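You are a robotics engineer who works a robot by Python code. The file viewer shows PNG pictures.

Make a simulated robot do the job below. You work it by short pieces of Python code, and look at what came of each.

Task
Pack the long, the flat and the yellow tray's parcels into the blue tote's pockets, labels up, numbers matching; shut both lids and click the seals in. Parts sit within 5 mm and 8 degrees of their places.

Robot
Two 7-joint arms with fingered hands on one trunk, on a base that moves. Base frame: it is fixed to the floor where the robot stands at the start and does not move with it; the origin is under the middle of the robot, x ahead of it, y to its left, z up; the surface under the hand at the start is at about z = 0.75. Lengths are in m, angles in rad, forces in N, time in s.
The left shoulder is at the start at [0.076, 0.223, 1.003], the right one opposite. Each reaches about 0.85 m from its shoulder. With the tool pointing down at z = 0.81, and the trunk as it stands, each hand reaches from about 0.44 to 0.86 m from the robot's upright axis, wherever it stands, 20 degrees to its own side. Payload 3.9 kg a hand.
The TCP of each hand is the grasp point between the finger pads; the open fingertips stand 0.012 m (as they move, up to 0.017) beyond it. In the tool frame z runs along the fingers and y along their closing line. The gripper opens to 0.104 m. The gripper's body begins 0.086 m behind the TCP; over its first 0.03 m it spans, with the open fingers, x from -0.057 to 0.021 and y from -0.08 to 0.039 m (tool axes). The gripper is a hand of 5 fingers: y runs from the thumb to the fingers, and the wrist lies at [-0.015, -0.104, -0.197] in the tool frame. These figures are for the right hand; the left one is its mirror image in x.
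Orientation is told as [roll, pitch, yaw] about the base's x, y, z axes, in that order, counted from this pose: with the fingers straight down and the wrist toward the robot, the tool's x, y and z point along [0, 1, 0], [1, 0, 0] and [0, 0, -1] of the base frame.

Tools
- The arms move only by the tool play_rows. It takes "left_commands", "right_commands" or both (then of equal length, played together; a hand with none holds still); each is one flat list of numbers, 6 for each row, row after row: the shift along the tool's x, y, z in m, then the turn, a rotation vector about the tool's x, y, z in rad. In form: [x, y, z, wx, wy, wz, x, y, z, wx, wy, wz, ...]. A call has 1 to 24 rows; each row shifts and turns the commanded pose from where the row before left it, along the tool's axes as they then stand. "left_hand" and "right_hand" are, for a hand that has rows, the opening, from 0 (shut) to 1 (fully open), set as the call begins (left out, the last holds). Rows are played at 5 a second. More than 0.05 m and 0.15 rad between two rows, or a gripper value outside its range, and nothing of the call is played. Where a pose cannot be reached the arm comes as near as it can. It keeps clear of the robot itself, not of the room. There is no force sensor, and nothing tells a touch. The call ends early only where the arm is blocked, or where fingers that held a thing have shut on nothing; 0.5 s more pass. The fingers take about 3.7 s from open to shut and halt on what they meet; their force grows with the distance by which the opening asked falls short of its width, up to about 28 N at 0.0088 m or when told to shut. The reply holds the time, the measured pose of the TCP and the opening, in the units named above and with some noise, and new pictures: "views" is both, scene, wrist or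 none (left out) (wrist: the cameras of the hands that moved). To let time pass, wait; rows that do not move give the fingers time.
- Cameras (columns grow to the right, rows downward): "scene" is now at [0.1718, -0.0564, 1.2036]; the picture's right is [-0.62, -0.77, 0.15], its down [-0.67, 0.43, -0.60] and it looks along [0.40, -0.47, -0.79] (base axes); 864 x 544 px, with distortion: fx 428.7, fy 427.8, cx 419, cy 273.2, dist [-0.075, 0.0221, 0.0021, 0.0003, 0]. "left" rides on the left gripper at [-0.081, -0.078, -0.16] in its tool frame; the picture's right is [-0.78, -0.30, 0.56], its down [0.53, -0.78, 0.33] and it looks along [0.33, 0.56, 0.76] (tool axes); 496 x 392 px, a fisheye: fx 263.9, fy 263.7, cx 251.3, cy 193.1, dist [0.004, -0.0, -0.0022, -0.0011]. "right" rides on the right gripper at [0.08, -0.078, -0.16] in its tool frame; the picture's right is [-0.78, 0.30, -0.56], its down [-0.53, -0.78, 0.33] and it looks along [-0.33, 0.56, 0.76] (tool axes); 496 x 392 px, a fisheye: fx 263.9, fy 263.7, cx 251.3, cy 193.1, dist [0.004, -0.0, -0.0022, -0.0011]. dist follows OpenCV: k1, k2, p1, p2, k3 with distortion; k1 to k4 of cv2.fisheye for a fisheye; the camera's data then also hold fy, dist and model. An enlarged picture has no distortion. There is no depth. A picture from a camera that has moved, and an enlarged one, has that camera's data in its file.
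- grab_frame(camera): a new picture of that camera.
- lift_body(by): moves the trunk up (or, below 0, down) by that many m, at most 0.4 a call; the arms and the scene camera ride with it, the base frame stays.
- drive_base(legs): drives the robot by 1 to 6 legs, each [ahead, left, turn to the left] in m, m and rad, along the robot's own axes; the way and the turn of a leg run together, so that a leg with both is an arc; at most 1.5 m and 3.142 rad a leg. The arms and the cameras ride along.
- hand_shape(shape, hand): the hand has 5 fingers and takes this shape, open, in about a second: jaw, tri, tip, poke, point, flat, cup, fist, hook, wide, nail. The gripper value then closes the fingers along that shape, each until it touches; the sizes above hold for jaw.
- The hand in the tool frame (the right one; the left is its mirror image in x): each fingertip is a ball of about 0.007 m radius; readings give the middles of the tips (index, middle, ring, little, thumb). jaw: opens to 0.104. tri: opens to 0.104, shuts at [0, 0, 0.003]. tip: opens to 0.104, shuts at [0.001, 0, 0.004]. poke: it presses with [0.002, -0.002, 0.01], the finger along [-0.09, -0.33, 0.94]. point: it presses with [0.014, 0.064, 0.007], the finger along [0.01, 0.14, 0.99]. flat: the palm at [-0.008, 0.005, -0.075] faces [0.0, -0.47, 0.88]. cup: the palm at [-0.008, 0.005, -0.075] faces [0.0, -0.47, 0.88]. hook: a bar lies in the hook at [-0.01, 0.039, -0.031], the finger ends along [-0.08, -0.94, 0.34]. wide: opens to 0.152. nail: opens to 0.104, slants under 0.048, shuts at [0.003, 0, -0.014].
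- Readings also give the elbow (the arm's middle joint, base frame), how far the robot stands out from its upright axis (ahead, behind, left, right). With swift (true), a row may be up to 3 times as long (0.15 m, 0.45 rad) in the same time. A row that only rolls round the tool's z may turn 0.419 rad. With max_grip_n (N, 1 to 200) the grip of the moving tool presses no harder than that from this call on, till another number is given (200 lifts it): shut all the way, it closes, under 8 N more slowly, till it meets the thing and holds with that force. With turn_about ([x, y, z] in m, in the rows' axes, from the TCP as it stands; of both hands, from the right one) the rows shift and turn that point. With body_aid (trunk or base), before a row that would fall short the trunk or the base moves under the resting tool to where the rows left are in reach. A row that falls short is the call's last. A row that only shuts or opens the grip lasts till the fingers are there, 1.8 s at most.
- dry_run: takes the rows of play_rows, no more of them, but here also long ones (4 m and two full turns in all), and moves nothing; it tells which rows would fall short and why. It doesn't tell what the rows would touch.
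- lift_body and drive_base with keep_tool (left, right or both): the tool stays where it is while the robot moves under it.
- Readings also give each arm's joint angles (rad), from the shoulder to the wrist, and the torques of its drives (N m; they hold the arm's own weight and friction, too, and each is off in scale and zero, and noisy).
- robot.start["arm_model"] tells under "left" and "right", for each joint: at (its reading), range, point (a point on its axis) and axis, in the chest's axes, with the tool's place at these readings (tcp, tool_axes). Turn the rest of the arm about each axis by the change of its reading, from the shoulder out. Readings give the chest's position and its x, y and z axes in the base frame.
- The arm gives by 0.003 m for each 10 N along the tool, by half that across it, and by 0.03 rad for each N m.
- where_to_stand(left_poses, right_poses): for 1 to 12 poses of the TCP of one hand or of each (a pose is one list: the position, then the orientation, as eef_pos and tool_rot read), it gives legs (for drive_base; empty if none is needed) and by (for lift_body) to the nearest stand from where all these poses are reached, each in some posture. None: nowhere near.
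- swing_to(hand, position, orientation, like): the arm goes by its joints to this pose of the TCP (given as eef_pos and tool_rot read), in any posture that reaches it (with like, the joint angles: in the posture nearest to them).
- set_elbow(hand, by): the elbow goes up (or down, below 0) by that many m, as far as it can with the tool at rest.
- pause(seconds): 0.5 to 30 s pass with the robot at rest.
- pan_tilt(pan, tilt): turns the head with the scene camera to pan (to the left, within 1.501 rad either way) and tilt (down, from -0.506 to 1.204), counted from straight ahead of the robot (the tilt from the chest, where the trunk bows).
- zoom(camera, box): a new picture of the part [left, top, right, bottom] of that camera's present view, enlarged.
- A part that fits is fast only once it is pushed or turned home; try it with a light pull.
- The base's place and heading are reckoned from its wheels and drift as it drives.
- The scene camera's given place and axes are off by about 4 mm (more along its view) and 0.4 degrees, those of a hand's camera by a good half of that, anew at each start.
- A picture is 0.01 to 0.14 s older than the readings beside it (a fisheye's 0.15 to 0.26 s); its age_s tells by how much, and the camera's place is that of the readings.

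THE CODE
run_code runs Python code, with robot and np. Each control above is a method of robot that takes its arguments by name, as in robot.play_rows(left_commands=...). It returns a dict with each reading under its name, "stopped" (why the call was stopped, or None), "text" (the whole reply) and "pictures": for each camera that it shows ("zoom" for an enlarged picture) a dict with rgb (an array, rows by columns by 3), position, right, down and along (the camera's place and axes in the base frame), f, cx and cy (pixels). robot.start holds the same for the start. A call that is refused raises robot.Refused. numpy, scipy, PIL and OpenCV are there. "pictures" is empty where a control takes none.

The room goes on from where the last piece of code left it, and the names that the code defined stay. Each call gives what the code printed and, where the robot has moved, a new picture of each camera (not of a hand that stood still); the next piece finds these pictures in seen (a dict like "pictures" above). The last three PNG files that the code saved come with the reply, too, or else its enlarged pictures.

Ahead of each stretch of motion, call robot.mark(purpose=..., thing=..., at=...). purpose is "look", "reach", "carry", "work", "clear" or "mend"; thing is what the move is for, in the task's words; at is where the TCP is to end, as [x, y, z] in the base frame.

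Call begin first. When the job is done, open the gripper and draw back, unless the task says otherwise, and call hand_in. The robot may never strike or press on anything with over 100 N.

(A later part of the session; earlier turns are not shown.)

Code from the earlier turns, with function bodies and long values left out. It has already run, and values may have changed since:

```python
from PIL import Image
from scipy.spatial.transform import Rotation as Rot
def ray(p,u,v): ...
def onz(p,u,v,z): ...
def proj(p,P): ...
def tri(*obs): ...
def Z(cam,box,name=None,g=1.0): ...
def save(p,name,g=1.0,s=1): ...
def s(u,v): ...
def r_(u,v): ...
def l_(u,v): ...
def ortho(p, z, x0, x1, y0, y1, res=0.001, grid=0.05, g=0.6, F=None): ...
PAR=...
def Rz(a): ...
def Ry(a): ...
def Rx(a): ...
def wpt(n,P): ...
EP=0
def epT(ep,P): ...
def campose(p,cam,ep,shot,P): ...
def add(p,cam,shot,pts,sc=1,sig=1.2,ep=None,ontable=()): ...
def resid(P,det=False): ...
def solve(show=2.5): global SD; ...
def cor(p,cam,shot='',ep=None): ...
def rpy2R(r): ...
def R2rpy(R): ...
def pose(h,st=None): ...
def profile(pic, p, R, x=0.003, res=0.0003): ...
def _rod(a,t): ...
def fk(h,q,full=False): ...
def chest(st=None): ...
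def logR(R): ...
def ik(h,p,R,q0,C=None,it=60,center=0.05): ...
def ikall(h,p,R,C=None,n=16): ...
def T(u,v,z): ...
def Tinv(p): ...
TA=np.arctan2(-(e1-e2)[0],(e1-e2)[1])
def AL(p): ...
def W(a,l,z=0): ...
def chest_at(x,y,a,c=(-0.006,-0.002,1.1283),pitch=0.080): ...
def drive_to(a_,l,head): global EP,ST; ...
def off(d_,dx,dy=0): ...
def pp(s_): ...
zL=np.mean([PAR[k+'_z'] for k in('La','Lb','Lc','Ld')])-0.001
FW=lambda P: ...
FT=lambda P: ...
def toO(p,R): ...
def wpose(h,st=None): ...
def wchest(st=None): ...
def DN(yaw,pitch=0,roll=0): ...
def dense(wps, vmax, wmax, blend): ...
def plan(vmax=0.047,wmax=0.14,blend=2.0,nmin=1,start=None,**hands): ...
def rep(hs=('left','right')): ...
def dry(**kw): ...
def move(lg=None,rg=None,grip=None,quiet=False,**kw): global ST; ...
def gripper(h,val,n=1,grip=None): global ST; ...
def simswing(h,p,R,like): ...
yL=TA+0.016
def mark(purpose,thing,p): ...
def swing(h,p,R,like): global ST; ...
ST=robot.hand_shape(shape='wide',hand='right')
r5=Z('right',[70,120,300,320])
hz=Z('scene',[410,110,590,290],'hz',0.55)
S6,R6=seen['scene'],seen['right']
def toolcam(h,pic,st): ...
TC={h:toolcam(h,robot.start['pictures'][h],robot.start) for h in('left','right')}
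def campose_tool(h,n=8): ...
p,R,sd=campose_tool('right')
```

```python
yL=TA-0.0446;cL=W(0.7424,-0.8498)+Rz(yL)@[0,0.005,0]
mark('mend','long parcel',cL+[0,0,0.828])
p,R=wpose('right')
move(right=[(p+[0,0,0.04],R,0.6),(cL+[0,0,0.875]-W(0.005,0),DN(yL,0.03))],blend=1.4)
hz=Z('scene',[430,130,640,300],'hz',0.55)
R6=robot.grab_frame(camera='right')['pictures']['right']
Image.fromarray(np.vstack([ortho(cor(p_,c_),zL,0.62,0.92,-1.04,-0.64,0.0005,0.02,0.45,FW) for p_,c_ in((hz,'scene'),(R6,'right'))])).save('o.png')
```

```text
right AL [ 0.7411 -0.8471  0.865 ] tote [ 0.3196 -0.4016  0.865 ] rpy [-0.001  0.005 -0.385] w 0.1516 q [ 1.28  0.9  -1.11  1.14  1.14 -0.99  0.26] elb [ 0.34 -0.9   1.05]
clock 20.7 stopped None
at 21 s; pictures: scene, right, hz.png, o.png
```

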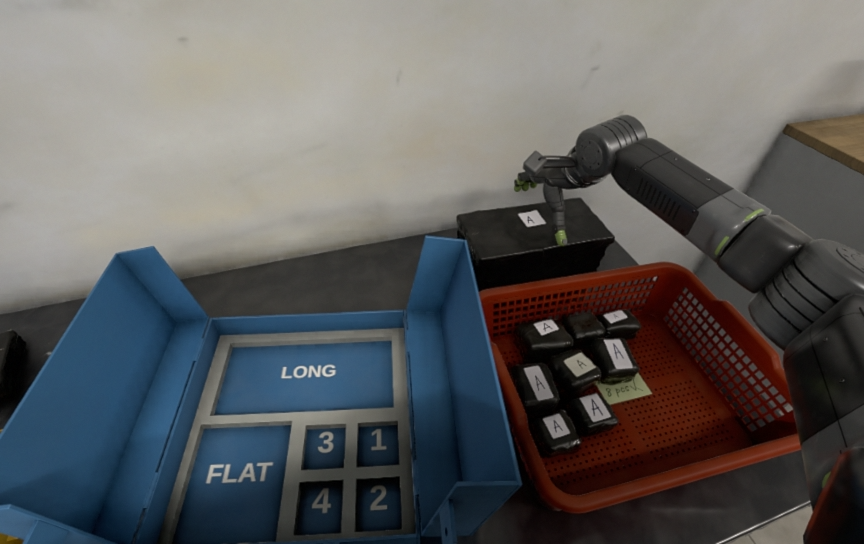

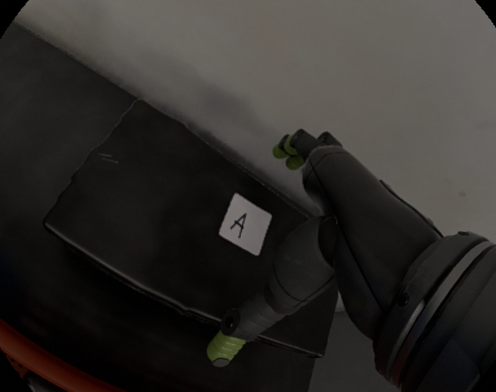

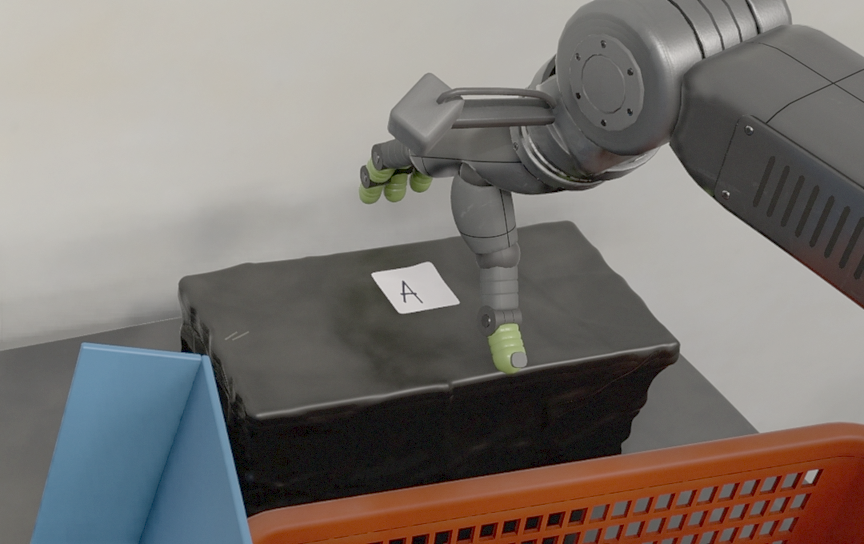

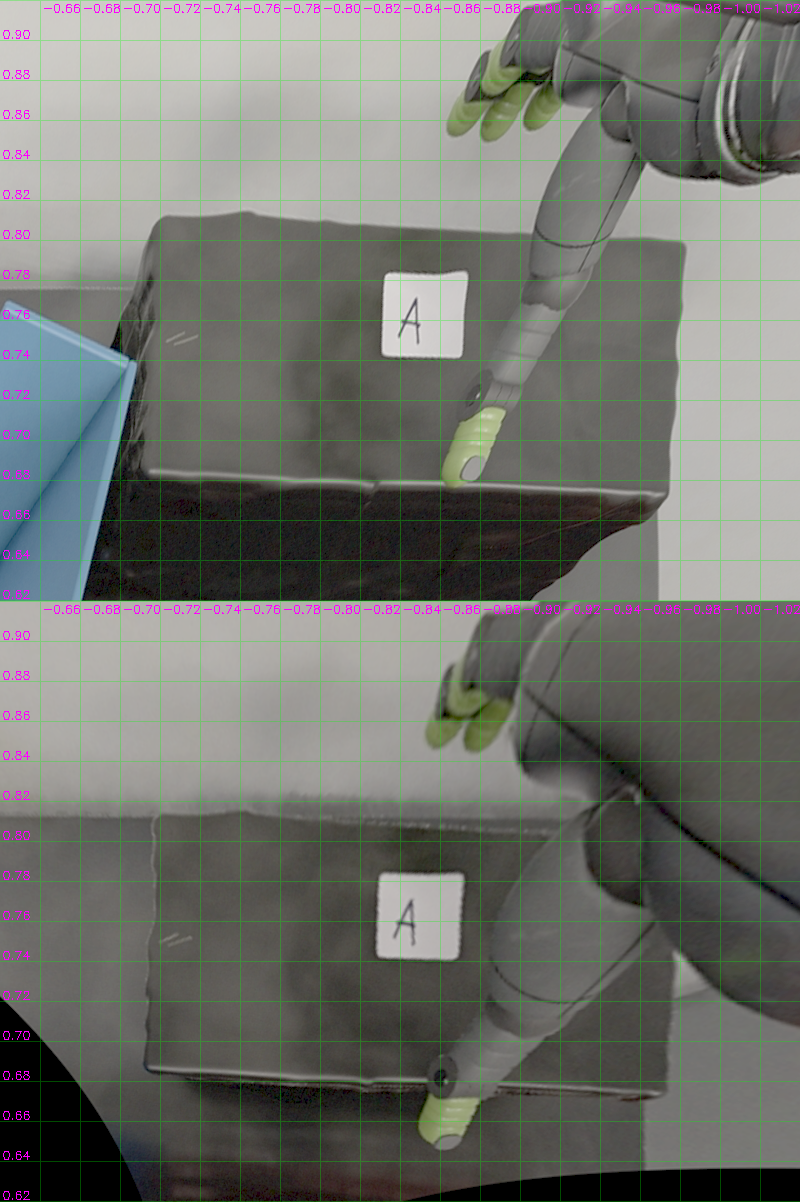

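```python
cL=W(0.7435,-0.843,0.828)
mark('reach','long parcel',cL)
move(right=[(cL,DN(yL),0.4)],blend=1.0)
tq0=np.array(ST['right_joint torques'])
gripper('right',0.65,3)
rep(['right'])
hz=Z('scene',[450,150,640,300],'hz',0.5)
R6=robot.grab_frame(camera='right')['pictures']['right'];save(R6,'R6',0.45,2)
```

```text
right AL [ 0.7418 -0.8415  0.8327] tote [ 0.3191 -0.3961  0.8327] rpy [-0.004 -0.001 -0.385] w 0.1516 q [ 1.24  0.89 -1.16  1.12  1.14 -0.91  0.28] elb [ 0.34 -0.89  1.05]
clock 21.8 stopped None
right w 0.1285 [[0.0065, 0.0716, -0.0062], [-0.0118, 0.0705, -0.0031], [-0.0274, 0.0712, -0.0066], [-0.043, 0.0625, -0.0241], [-0.0001, -0.0736, -0.0059]] clock 23.1 None
right AL [ 0.7422 -0.8405  0.8331] tote [ 0.3192 -0.395   0.8331] rpy [-0.004 -0.005 -0.382] w 0.1285 q [ 1.24  0.89 -1.16  1.12  1.13 -0.91  0.28] elb [ 0.34 -0.9   1.04]
clock 23.1 stopped None
at 23 s; pictures: scene, right, hz.png, R6.png
```

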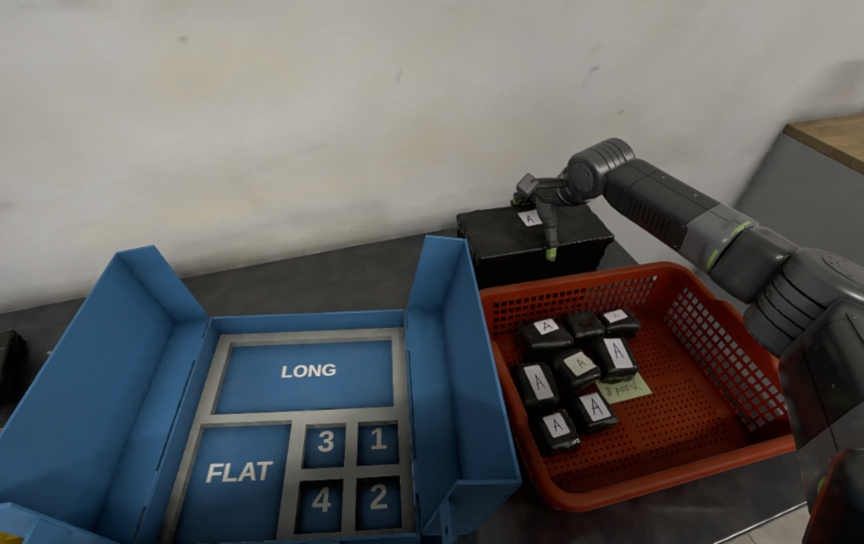

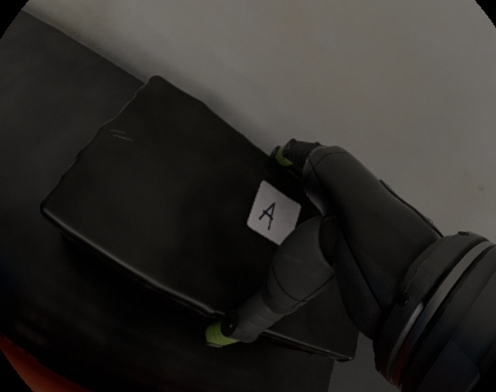

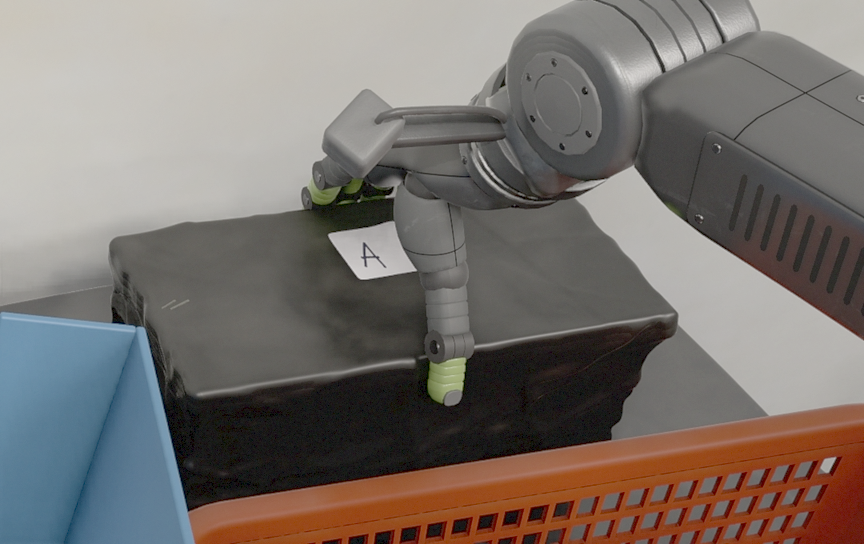

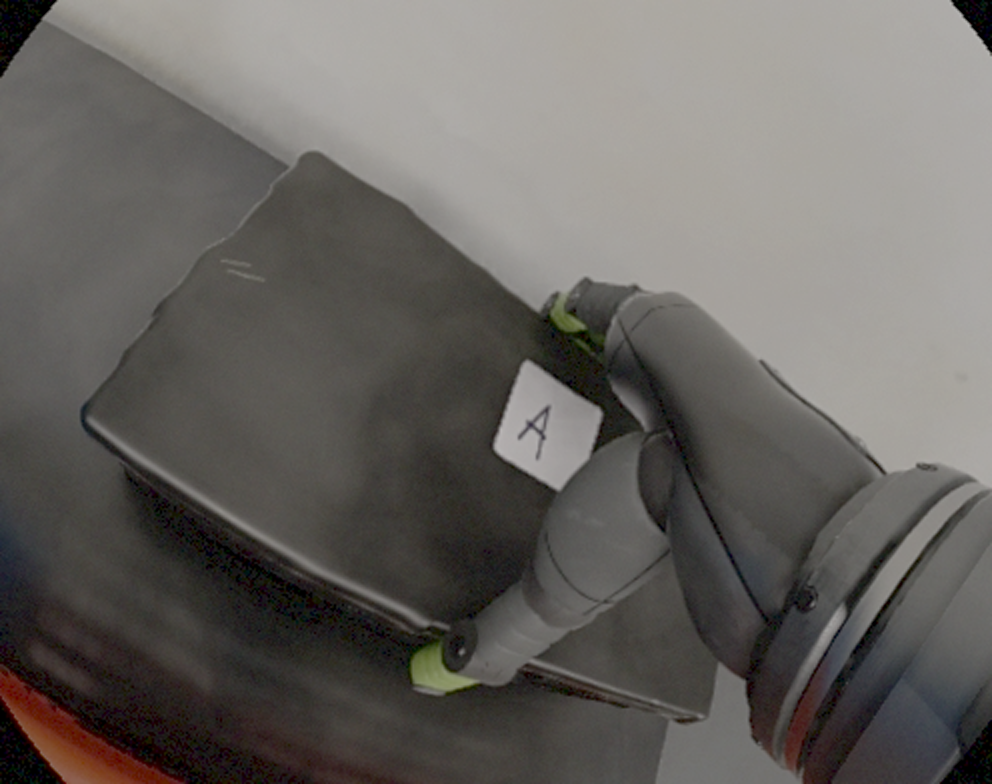

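```python
mark('carry','long parcel',T(0.0795,0.005,0.838))
Rg=R6
p,R=wpose('right')
move(right=[(p+[0,0,0.04],R,0.25)],blend=1.4)
print(ST['right_fingertips'],np.array(ST['right_joint torques'])-tq0)
hz=Z('scene',[440,120,650,300],'hz',0.5)
R6=robot.grab_frame(camera='right')['pictures']['right'];save(R6,'R6',0.45,2)
```

```text
right AL [ 0.7429 -0.8406  0.868 ] tote [ 0.32   -0.3949  0.868 ] rpy [-0.002 -0.005 -0.384] w 0.1277 q [ 1.29  0.91 -1.14  1.16  1.14 -0.99  0.29] elb [ 0.34 -0.9   1.06]
clock 24.7 stopped None
[[0.0063, 0.0703, -0.0064], [-0.0118, 0.0705, -0.0031], [-0.0274, 0.0712, -0.0066], [-0.0426, 0.0626, -0.0234], [0.0003, -0.0729, -0.0047]] [ 4.77  0.85  3.58  0.65 -0.23  0.7   0.02]
at 25 s; pictures: scene, right, hz.png, R6.png
```

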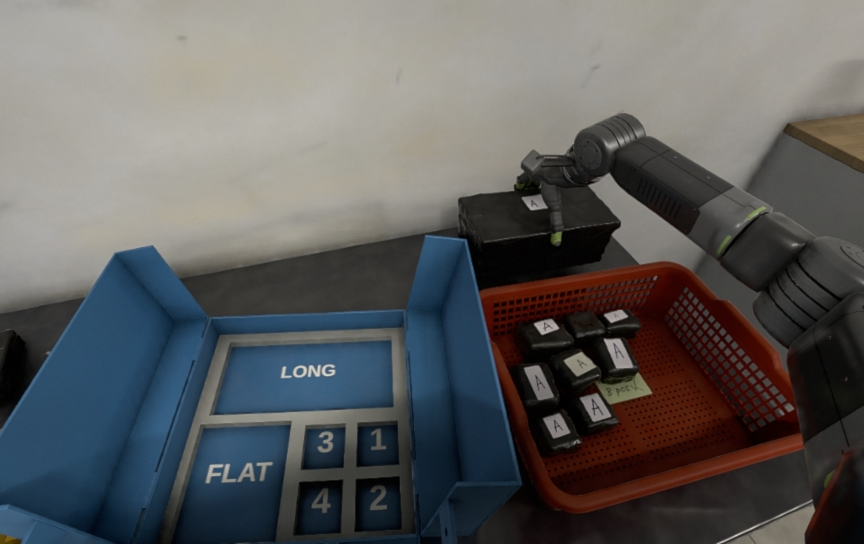

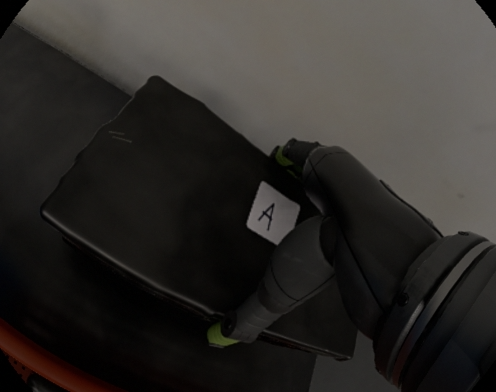

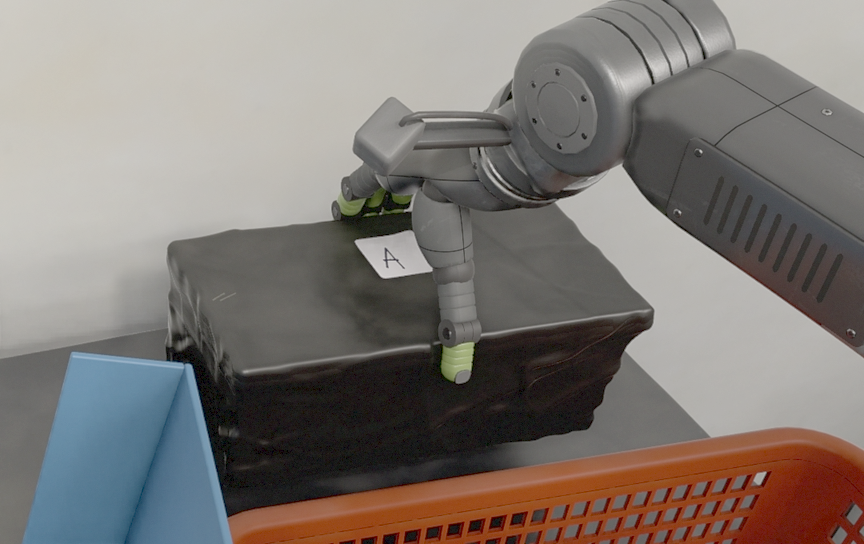

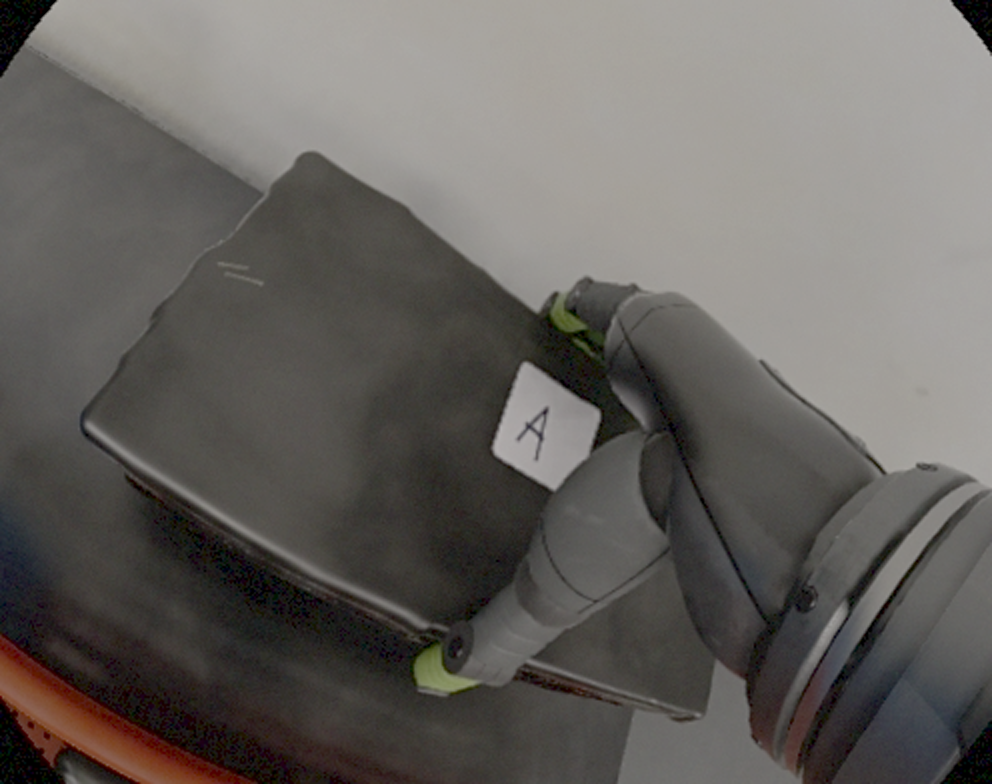

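```python
ty=PAR['tyaw']
wp=[(W(0.72,-0.835,1.09),DN(yL-0.03)),(T(0.085,-0.005,1.09),DN(ty)),(T(0.0785,0.006,0.875),DN(ty))]
dry(right=wp,vmax=0.04,blend=2.2)
move(right=wp,vmax=0.041,blend=2.2)
hz=Z('scene',[160,230,450,450],'hz',0.5)
R6=robot.grab_frame(camera='right')['pictures']['right'];save(R6,'R6',0.45,2)
l6=Z('left',[360,20,496,190]);save(l6,'l6',0.5,2)
```

```text
rows 25 every row is in reach
right fingertips at the last pose, as now bent (base frame): [[0.497, -0.614, 0.881], [0.487, -0.628, 0.878], [0.479, -0.642, 0.881], [0.463, -0.65, 0.898], [0.372, -0.541, 0.88]]
right AL [ 0.6011 -0.3947  0.8755] tote [0.0786 0.006  0.8755] rpy [ 0.003  0.003 -0.567] w 0.1266 q [ 1.6   0.2  -1.68  1.7   0.87 -1.58  1.77] elb [ 0.46 -0.7   1.11]
clock 29.9 stopped None
at 30 s; pictures: scene, right, hz.png, R6.png, l6.png
```

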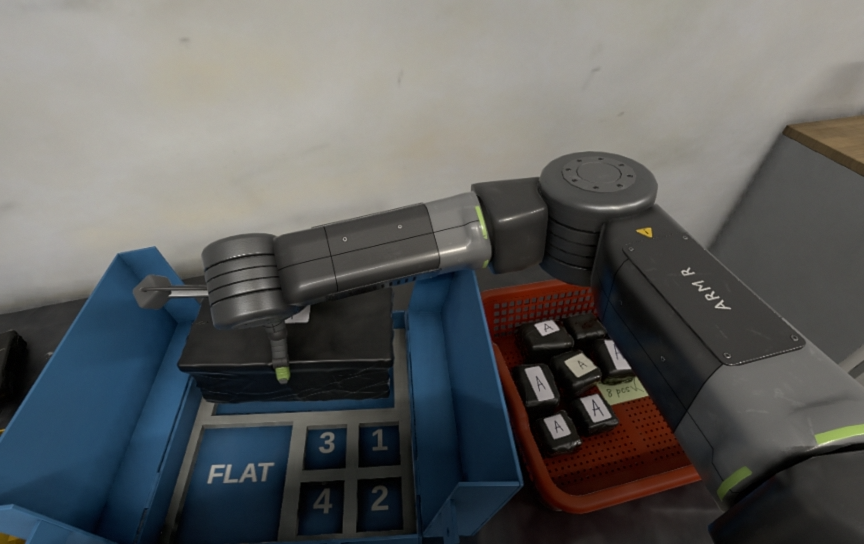

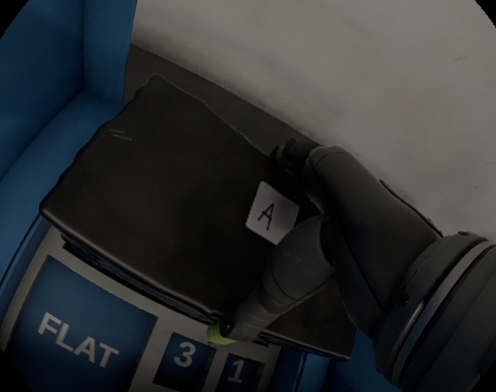

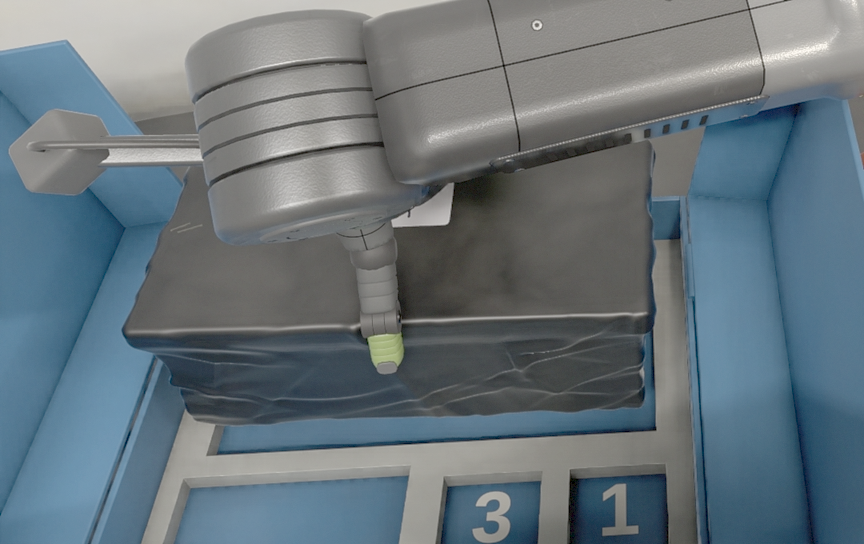

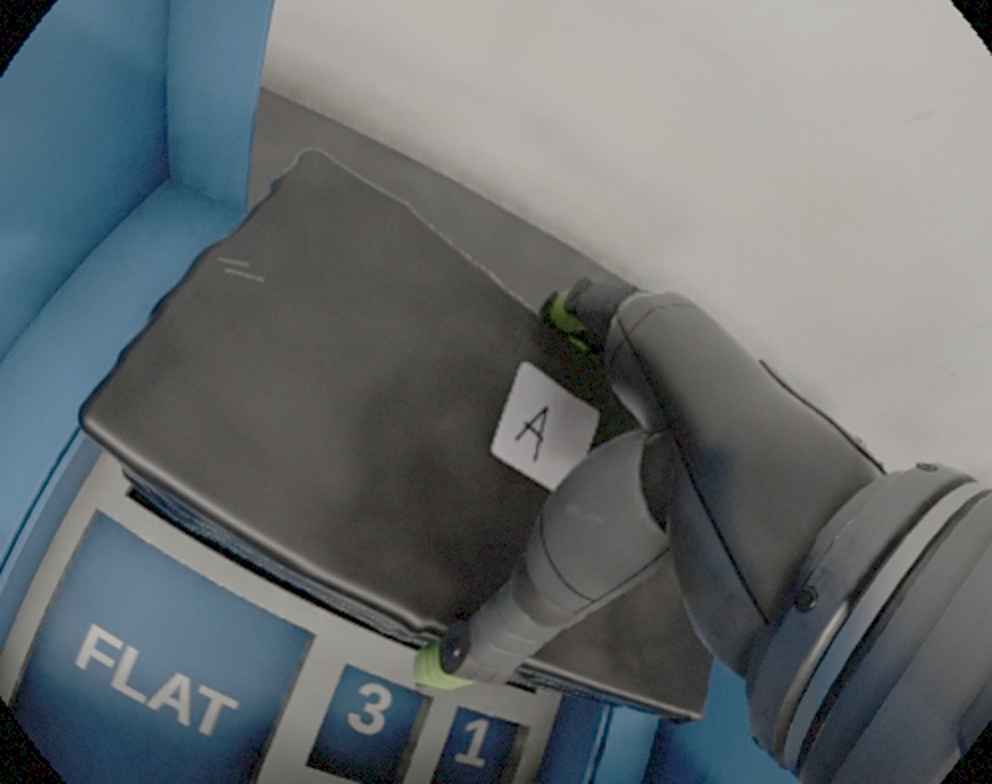

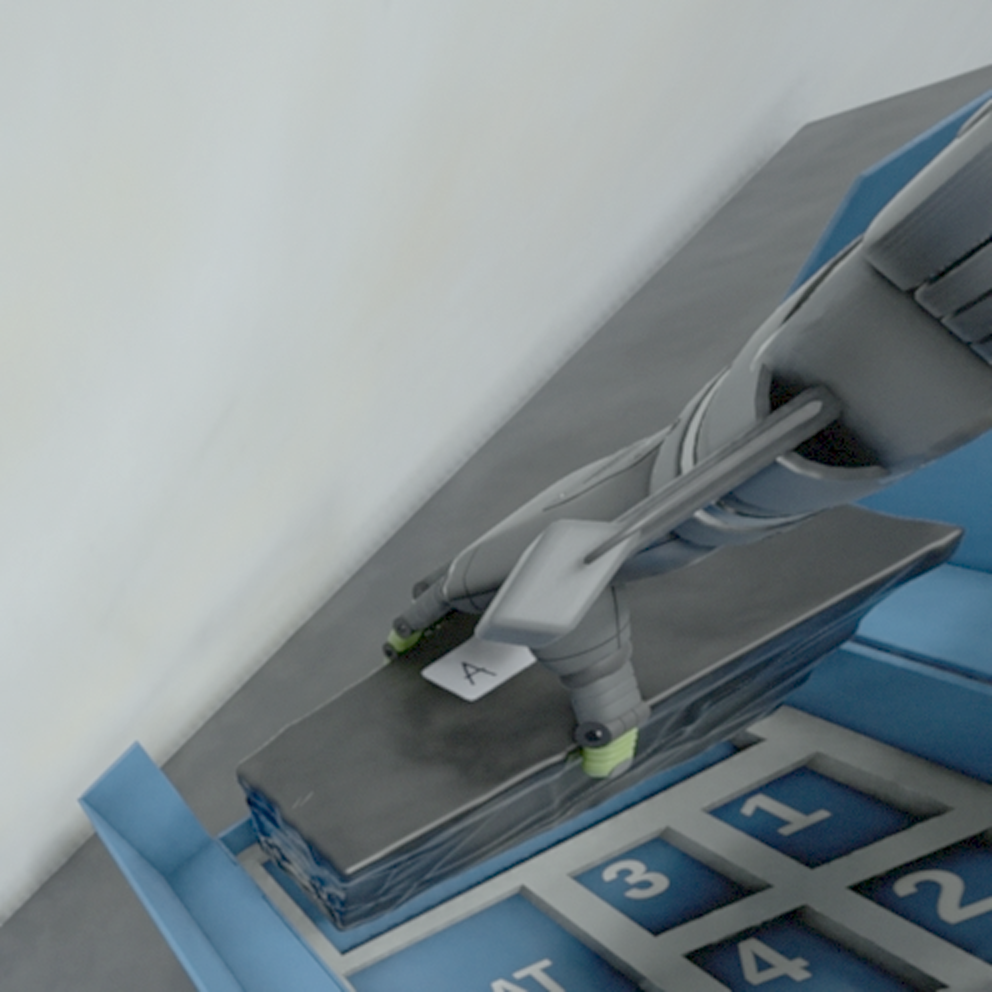

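```python
c_=cor(hz,'scene');zf=PAR['zf']
print('parcel',[Tinv(onz(c_,u,v,0.7925))[:2] for u,v in[(186,412),(196,422),(300,422),(420,417),(550,411),(636,407),(644,400)]])
print('pocket',[Tinv(onz(c_,u,v,zf))[:2] for u,v in[(206,456),(657,431)]])
c_=cor(l6,'left')
print('parcel',[Tinv(onz(c_,u/2,v/2,0.7925))[:2] for u,v in[(343,929),(262,848),(810,678),(560,810)]])
print('pocket',[Tinv(onz(c_,u/2,v/2,zf))[:2] for u,v in[(341,955),(765,740)]])
```

```text
parcel [array([0.0319, 0.1394]), array([0.0252, 0.1319]), array([0.0217, 0.073 ]), array([0.0207, 0.0052]), array([ 0.02  , -0.0692]), array([ 0.0196, -0.119 ]), array([ 0.0238, -0.1238])]
pocket [array([0.0161, 0.1312]), array([ 0.016 , -0.1307])]
parcel [array([0.0268, 0.123 ]), array([0.1352, 0.1262]), array([ 0.0295, -0.1492]), array([ 0.0298, -0.0242])]
pocket [array([0.0163, 0.1309]), array([ 0.0158, -0.1295])]
at 30 s; pictures: none, as the robot has not moved
```

```python
Image.fromarray(np.vstack([ortho(cor(p_,c_),0.893,0.0,0.16,-0.16,0.16,0.0004,0.02,0.45,FT) for p_,c_ in((hz,'scene'),(R6,'right'),(l6,'left'))])).save('o.png')
```

```text
at 30 s; pictures: o.png
```

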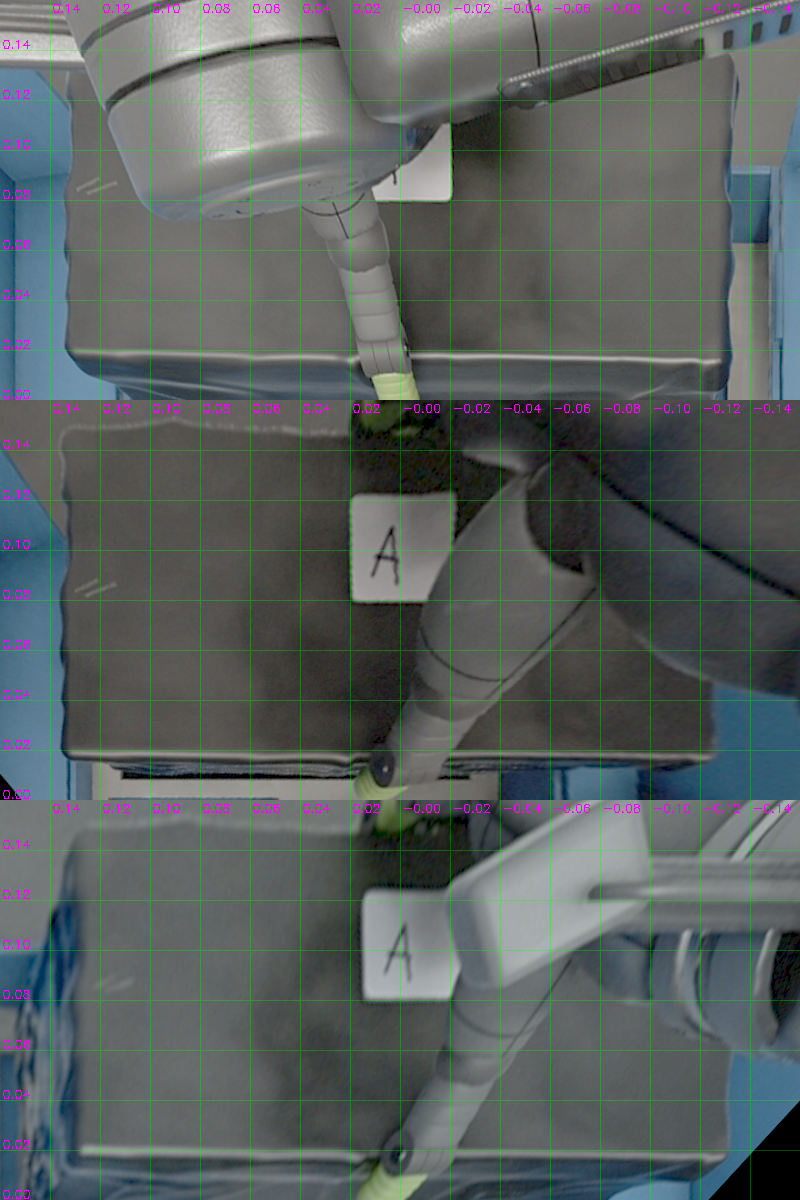

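```python
p,R=wpose('right');R=Rz(0.011)@R;dp=Rz(ty)@[-0.002,-0.002,0]
tq0=np.array(ST['right_joint torques'])
move(right=[(p+dp+[0,0,-0.015],R,0.3),(p+dp+[0,0,-0.039],R,0.2)],blend=1.0)
print(np.array(ST['right_joint torques'])-tq0,ST['right_fingertips'])
hz=Z('scene',[170,260,430,450],'hz',0.5)
l6=Z('left',[380,70,496,180]);save(l6,'l6',0.5,2)
```

```text
right AL [ 0.5973 -0.3965  0.8397] tote [0.0754 0.0034 0.8397] rpy [-0.002 -0.003 -0.561] w 0.1271 q [ 1.55  0.19 -1.73  1.69  0.81 -1.53  1.8 ] elb [ 0.46 -0.69  1.09]
clock 31.3 stopped None
[-2.91 -0.3  -1.69  0.48  0.84  0.14  0.09] [[0.0066, 0.0714, -0.0046], [-0.0095, 0.0689, -0.0016], [-0.0266, 0.0696, -0.0055], [-0.0421, 0.0613, -0.0216], [0.0003, -0.0729, -0.0047]]
at 31 s; pictures: scene, right, hz.png, l6.png
```

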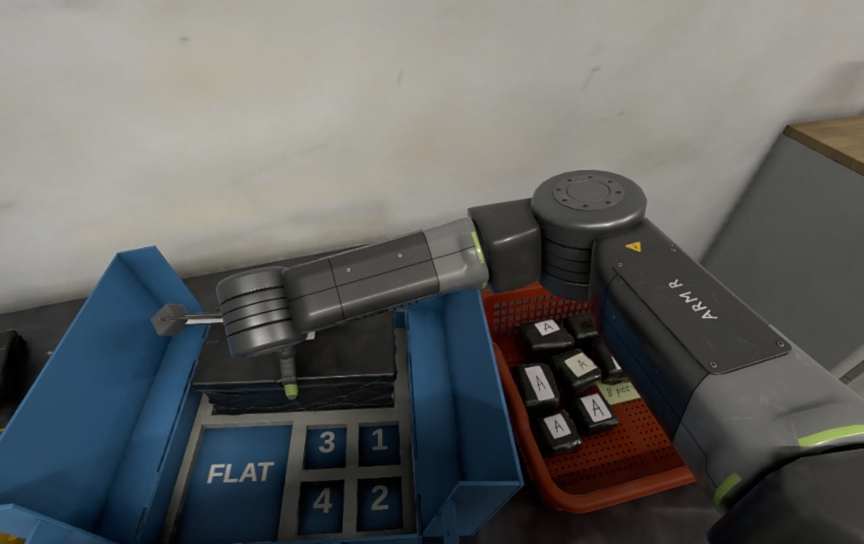

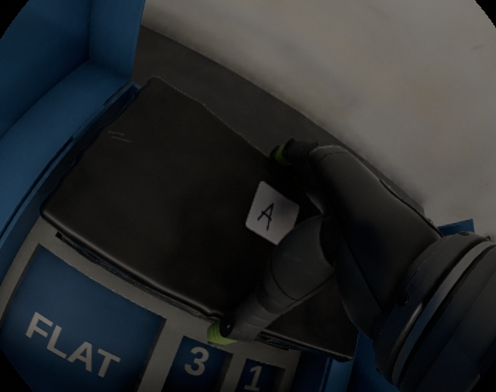

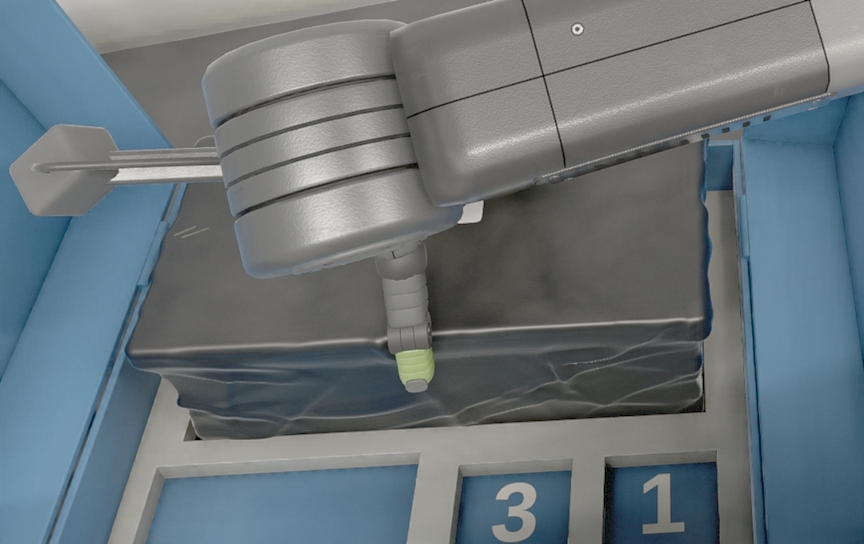

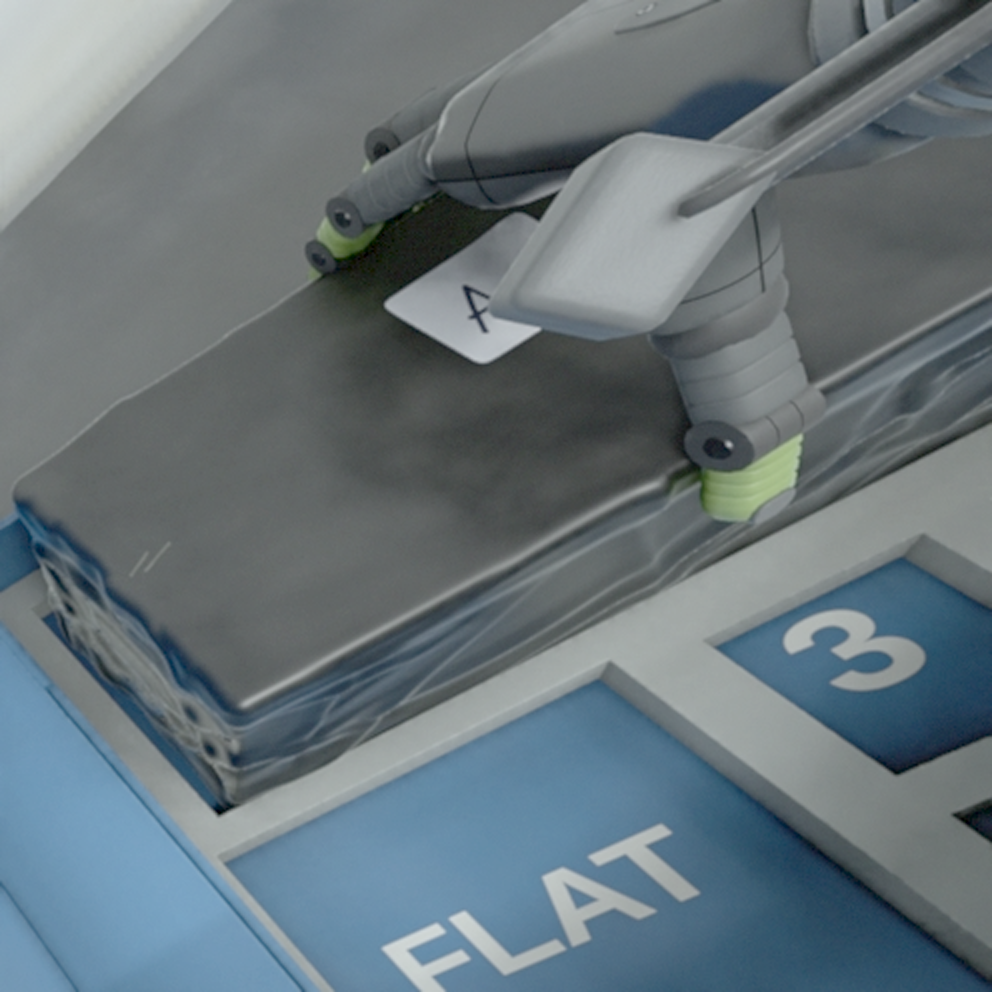

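```python
mark('clear','long parcel',T(0.03,-0.01,1.03))
gripper('right',1.0,1)
p,R=wpose('right')
move(right=[(p+[0,0,0.05],R,0.7),(T(0.03,-0.01,1.03),DN(TA-0.05))])
# collision model
def lidcloud(sg,ang=np.radians(99)):
    P=[]
    for u in np.linspace(-0.163,0.163,23):
        for w in np.linspace(0,0.153,9): P.append((u,w,0.058))
    for u in(-0.163,0.163):
        for w in np.linspace(0,0.153,12):
            for hh in np.linspace(0,0.058,5): P.append((u,w,hh))
    for u in(-0.18,-0.199):
        for w in(0.087,0.105,0.123): P.append((u,w,0.002))
    P=np.array(P);w=P[:,1]*np.cos(ang)-P[:,2]*np.sin(ang);hh=P[:,1]*np.sin(ang)+P[:,2]*np.cos(ang)
    return FT(np.stack([P[:,0],sg*(0.155-w),0.812+hh],1))
LID=np.vstack([lidcloud(1),lidcloud(-1)])
def segd(P,a_,b_):
    t=np.clip((P-a_)@(b_-a_)/((b_-a_)@(b_-a_)+1e-12),0,1);return np.linalg.norm(P-a_-t[:,None]*(b_-a_),axis=1).min()
def clear(h,ps,p,R,P=None):
    P=LID if P is None else P;sx=1 if h=='right' else -1
    t=lambda v:p+R@(np.array(v)*[sx,1,1])
    return min(segd(P,ps[1],ps[3])-0.065,segd(P,ps[3],ps[5])-0.055,segd(P,ps[5],t([-0.015,-0.055,-0.13]))-0.045,segd(P,t([0.085,-0.085,-0.17]),t([0,-0.08,-0.16]))-0.025,segd(P,t([-0.015,-0.05,-0.12]),t([-0.015,0.02,-0.08]))-0.04)
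yF=np.radians(-11.6)
TG=[('flatpick','right',np.array([0.737,-0.128,0.772]),DN(yF)),('flatplace','right',T(-0.0727,0.0755,0.785),DN(ty+np.pi/2)),
('p3','right',T(-0.0357,-0.036,0.792),DN(ty,-0.15)),('p1','right',T(-0.0357,-0.108,0.792),DN(ty,-0.15)),('p4','right',T(-0.1125,-0.036,0.792),DN(ty)),('p2','right',T(-0.1125,-0.108,0.792),DN(ty)),
('A3','right',np.array([0.492,-0.009,0.79]),DN(-0.52,-0.15)),('B','left',np.array([0.562,-0.026,0.79]),DN(-0.47)),('C','left',np.array([0.498,-0.098,0.79]),DN(-0.66)),('D','left',np.array([0.549,-0.165,0.79]),DN(-0.375))]
qn=np.array([1.5,0.9,-1.2,1.6,1.1,-1.4,0.7])
for a_,l,hd in[(0.08,-0.05,0.3),(0.08,-0.1,0.45),(0.02,0.0,0.34),(0.0,0.0,0.0),(-0.05,0.0,0.0),(-0.05,-0.1,0.0),(-0.1,-0.1,0.0)]:
    C=chest_at(*W(a_,l)[:2],TA+hd);print(a_,l,hd)
    for n,h,P_,R_ in TG:
        q,e_,mg,ps=ik(h,P_,R_,qn,C);print('  ',n,q.round(2),round(e_,3),round(mg,2),AL(ps[3]).round(2),'clr',round(clear(h,ps,P_,R_),3))
```

```text
right w 0.1518 [[0.0062, 0.0822, -0.0153], [-0.0112, 0.0833, -0.0135], [-0.0278, 0.0837, -0.0164], [-0.0459, 0.0776, -0.0389], [-0.001, -0.0842, -0.0163]] clock 32.8 None
right AL [ 0.5515 -0.4021  1.0291] tote [ 0.0321 -0.0127  1.0291] rpy [-0.002 -0.004 -0.389] w 0.1516 q [ 1.85  0.28 -1.45  1.9   1.16 -1.72  1.6 ] elb [ 0.45 -0.72  1.19]
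clock 35.4 stopped None
0.08 -0.05 0.3
   flatpick [ 1.27  0.03 -1.32  0.79  0.58 -1.1   1.06] 0.0 0.43 [ 0.47 -0.15  1.01] clr -0.004
   flatplace [ 0.82  1.68 -1.33  2.1   1.95 -0.55 -1.  ] 0.0 0.41 [ 0.27 -0.57  1.14] clr 0.057
   p3 [ 0.75  1.86 -1.57  2.39 -0.06 -0.91  2.02] 0.0 0.12 [ 0.23 -0.57  1.18] clr 0.047
   p1 [ 0.98  2.03 -1.84  2.27 -0.16 -0.63  2.  ] 0.0 0.24 [ 0.17 -0.57  1.2 ] clr -0.001
   p4 [ 0.71  1.95 -1.65  2.51 -0.03 -0.9   2.01] 0.019 0.0 [ 0.21 -0.57  1.21] clr 0.065
   p2 [ 0.93  2.16 -1.89  2.41 -0.09 -0.59  1.92] 0.0 0.1 [ 0.14 -0.56  1.23] clr 0.004
   A3 [ 1.36 -0.12 -1.8   1.58  0.65 -1.88  2.19] 0.0 0.12 [ 0.45 -0.11  1.03] clr 0.013
   B [ 1.11  0.61 -1.33  1.83  0.67 -1.14  0.82] 0.0 0.68 [0.23 0.41 0.99] clr 0.18
   C [ 1.1   0.49 -1.39  1.93  0.63 -1.19  0.83] 0.0 0.58 [0.25 0.38 0.97] clr 0.111
   D [ 1.2   0.21 -1.46  1.62  0.56 -1.3   1.12] 0.0 0.61 [0.31 0.3  0.98] clr 0.048
0.08 -0.1 0.45
   flatpick [ 1.27  0.1  -1.3   0.8   0.56 -1.14  1.14] 0.0 0.5 [ 0.49 -0.17  1.01] clr -0.005
   flatplace [ 0.76  1.79 -1.38  2.24  1.8  -0.36 -0.77] 0.0 0.28 [ 0.32 -0.59  1.17] clr 0.076
   p3 [ 0.69  1.89 -1.67  2.51 -0.17 -1.1   2.21] 0.0 0.0 [ 0.3  -0.59  1.19] clr 0.044
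   p1 [ 0.94  2.11 -1.98  2.4  -0.33 -0.8   2.21] 0.0 0.11 [ 0.22 -0.6   1.22] clr -0.002
   p4 [ 0.63  1.96 -1.76  2.51 -0.19 -1.11  2.23] 0.088 0.0 [ 0.29 -0.59  1.21] clr 0.032
   p2 [ 0.84  2.2  -2.05  2.51 -0.36 -0.77  2.22] 0.013 0.0 [ 0.21 -0.59  1.25] clr 0.004
   A3 [ 1.39 -0.11 -1.8   1.47  0.72 -1.87  2.24] 0.0 0.13 [ 0.46 -0.1   1.04] clr 0.024
   B [ 1.13  0.51 -1.31  1.67  0.78 -1.05  0.59] 0.0 0.84 [0.18 0.36 0.98] clr 0.18
   C [ 1.12  0.44 -1.37  1.82  0.74 -1.1   0.62] 0.0 0.69 [0.2  0.34 0.97] clr 0.111
   D [ 1.19  0.15 -1.43  1.53  0.61 -1.2   0.94] 0.0 0.55 [0.26 0.27 0.98] clr 0.048
0.02 0.0 0.34
   flatpick [ 1.29  0.12 -1.25  0.64  0.65 -0.98  0.88] 0.0 0.52 [ 0.42 -0.11  1.02] clr -0.003
   flatplace [ 0.97  1.67 -1.43  1.84  2.23 -0.7  -1.3 ] 0.0 0.63 [ 0.23 -0.51  1.14] clr 0.062
   p3 [ 0.88  1.89 -1.61  2.16  0.08 -0.67  1.9 ] 0.0 0.35 [ 0.17 -0.52  1.18] clr 0.058
   p1 [ 1.1   2.01 -1.83  2.03  0.07 -0.43  1.8 ] 0.0 0.49 [ 0.13 -0.52  1.19] clr 0.001
   p4 [ 0.86  2.01 -1.66  2.33  0.19 -0.66  1.82] 0.0 0.19 [ 0.14 -0.52  1.21] clr 0.075
   p2 [ 1.01  2.14 -1.83  2.18  0.24 -0.41  1.64] 0.0 0.33 [ 0.09 -0.51  1.22] clr 0.004
   A3 [ 1.34  0.14 -1.73  1.69  0.56 -1.84  2.09] 0.0 0.17 [ 0.43 -0.12  1.02] clr 0.003
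   B [ 1.18  0.33 -1.35  1.53  0.69 -1.12  0.77] 0.0 0.73 [0.22 0.4  0.98] clr 0.18
   C [ 1.16  0.22 -1.41  1.62  0.67 -1.14  0.77] 0.0 0.62 [0.23 0.37 0.98] clr 0.111
   D [ 1.24 -0.08 -1.45  1.21  0.6  -1.18  1.  ] 0.0 0.32 [0.27 0.28 1.  ] clr 0.048
0.0 0.0 0.0
   flatpick [ 1.34 -0.4  -1.59  0.06  1.07 -0.7   0.61] 0.083 0.0 [ 0.31 -0.08  1.04] clr 0.041
   flatplace [ 0.92  1.03 -0.98  1.52  1.79 -1.14 -1.09] 0.0 0.86 [ 0.18 -0.5   1.01] clr 0.024
   p3 [ 0.84  1.35 -1.16  1.94  0.48 -0.84  1.25] 0.0 0.57 [ 0.1  -0.54  1.07] clr 0.044
   p1 [ 0.81  1.49 -1.18  1.85  0.58 -0.62  1.16] 0.0 0.67 [ 0.07 -0.55  1.1 ] clr -0.001
   p4 [ 0.82  1.48 -1.2   2.13  0.61 -0.92  1.25] 0.0 0.38 [ 0.07 -0.55  1.1 ] clr 0.071
   p2 [ 0.8   1.63 -1.23  2.03  0.71 -0.67  1.13] 0.0 0.48 [ 0.04 -0.55  1.13] clr 0.004
   A3 [ 1.17 -0.2  -1.56  1.36  0.3  -1.69  1.69] 0.0 0.2 [ 0.31 -0.14  0.98] clr 0.013
   B [ 1.11  0.75 -1.28  1.78  0.65 -1.15  0.96] 0.0 0.74 [0.25 0.43 1.  ] clr 0.18
   C [ 1.12  0.61 -1.34  1.84  0.62 -1.19  0.95] 0.0 0.67 [0.28 0.39 0.99] clr 0.111
   D [ 1.22  0.33 -1.39  1.49  0.57 -1.29  1.17] 0.0 0.72 [0.32 0.31 1.  ] clr 0.048
-0.05 0.0 0.0
   flatpick [ 1.33 -0.4  -1.64  0.03  1.13 -0.67  0.57] 0.125 0.0 [ 0.26 -0.08  1.03] clr 0.046
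   flatplace [ 1.    0.88 -0.97  1.29  1.76 -1.23 -1.16] 0.0 0.77 [ 0.17 -0.47  1.  ] clr 0.037
   p3 [ 0.91  1.22 -1.15  1.77  0.56 -0.85  1.11] 0.0 0.75 [ 0.08 -0.52  1.04] clr 0.044
   p1 [ 0.88  1.34 -1.15  1.68  0.69 -0.66  0.98] 0.0 0.83 [ 0.05 -0.54  1.07] clr -0.001
   p4 [ 0.9   1.35 -1.18  1.98  0.69 -0.96  1.13] 0.0 0.54 [ 0.05 -0.54  1.07] clr 0.07
   p2 [ 0.86  1.49 -1.18  1.89  0.82 -0.75  0.98] 0.0 0.62 [ 0.02 -0.55  1.1 ] clr 0.004
   A3 [ 1.18 -0.23 -1.51  1.18  0.29 -1.56  1.59] 0.0 0.17 [ 0.26 -0.13  0.99] clr 0.058
   B [ 1.15  0.65 -1.26  1.56  0.71 -1.09  0.84] 0.0 0.92 [0.22 0.41 1.  ] clr 0.18
   C [ 1.15  0.53 -1.31  1.64  0.68 -1.12  0.83] 0.0 0.87 [0.24 0.37 0.99] clr 0.111
   D [ 1.24  0.24 -1.34  1.24  0.61 -1.18  1.04] 0.0 0.64 [0.28 0.28 1.  ] clr 0.048
-0.05 -0.1 0.0
   flatpick [ 1.32 -0.4  -1.67  0.05  0.98 -0.7   0.78] 0.213 0.0 [ 0.26 -0.18  1.03] clr -0.035
   flatplace [ 1.05  0.77 -1.07  1.42  1.64 -1.13 -0.91] 0.0 0.88 [ 0.19 -0.54  0.99] clr -0.004
   p3 [ 0.95  1.04 -1.19  1.89  0.42 -1.11  1.27] 0.0 0.63 [ 0.13 -0.6   1.01] clr 0.016
   p1 [ 0.89  1.21 -1.16  1.87  0.49 -0.93  1.21] 0.0 0.64 [ 0.08 -0.62  1.04] clr -0.009
   p4 [ 0.97  1.13 -1.24  2.09  0.56 -1.24  1.32] 0.0 0.42 [ 0.11 -0.61  1.03] clr 0.046
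   p2 [ 0.89  1.33 -1.19  2.08  0.62 -1.04  1.23] 0.0 0.44 [ 0.06 -0.64  1.07] clr 0.004
   A3 [ 1.2  -0.4  -1.51  0.67  0.29 -1.42  1.56] 0.151 0.0 [ 0.25 -0.18  1.  ] clr 0.056
   B [ 1.1   0.85 -1.2   1.54  0.85 -0.96  0.63] 0.0 0.97 [0.18 0.36 1.01] clr 0.18
   C [ 1.1   0.77 -1.24  1.7   0.8  -1.01  0.65] 0.0 0.82 [0.2  0.34 1.  ] clr 0.111
   D [ 1.2   0.49 -1.29  1.38  0.67 -1.13  0.93] 0.0 0.88 [0.25 0.26 1.  ] clr 0.048
-0.1 -0.1 0.0
   flatpick [ 1.31 -0.4  -1.71  0.03  1.02 -0.67  0.75] 0.242 0.0 [ 0.21 -0.18  1.02] clr -0.033
   flatplace [ 1.11  0.62 -1.03  1.14  1.64 -1.2  -1.04] 0.0 0.81 [ 0.18 -0.5   0.99] clr 0.017
   p3 [ 1.02  0.93 -1.19  1.69  0.47 -1.07  1.17] 0.0 0.82 [ 0.11 -0.57  1.01] clr 0.021
   p1 [ 0.97  1.09 -1.16  1.69  0.55 -0.92  1.09] 0.0 0.83 [ 0.07 -0.6   1.03] clr -0.007
   p4 [ 1.04  1.03 -1.25  1.91  0.61 -1.2   1.23] 0.0 0.6 [ 0.09 -0.59  1.03] clr 0.05
   p2 [ 0.96  1.21 -1.19  1.91  0.68 -1.05  1.12] 0.0 0.61 [ 0.04 -0.62  1.05] clr 0.004
   A3 [ 1.25 -0.4  -1.47  0.32  0.33 -1.21  1.46] 0.252 0.0 [ 0.2  -0.18  1.01] clr 0.033
   B [ 1.16  0.71 -1.18  1.29  0.92 -0.93  0.48] 0.0 1.08 [0.17 0.32 1.01] clr 0.18
   C [ 1.14  0.66 -1.22  1.47  0.88 -0.97  0.51] 0.0 1.04 [0.17 0.31 1.  ] clr 0.111
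   D [ 1.24  0.36 -1.25  1.09  0.72 -1.04  0.77] 0.0 0.76 [0.22 0.22 1.01] clr 0.048
at 35 s; pictures: scene, right
```

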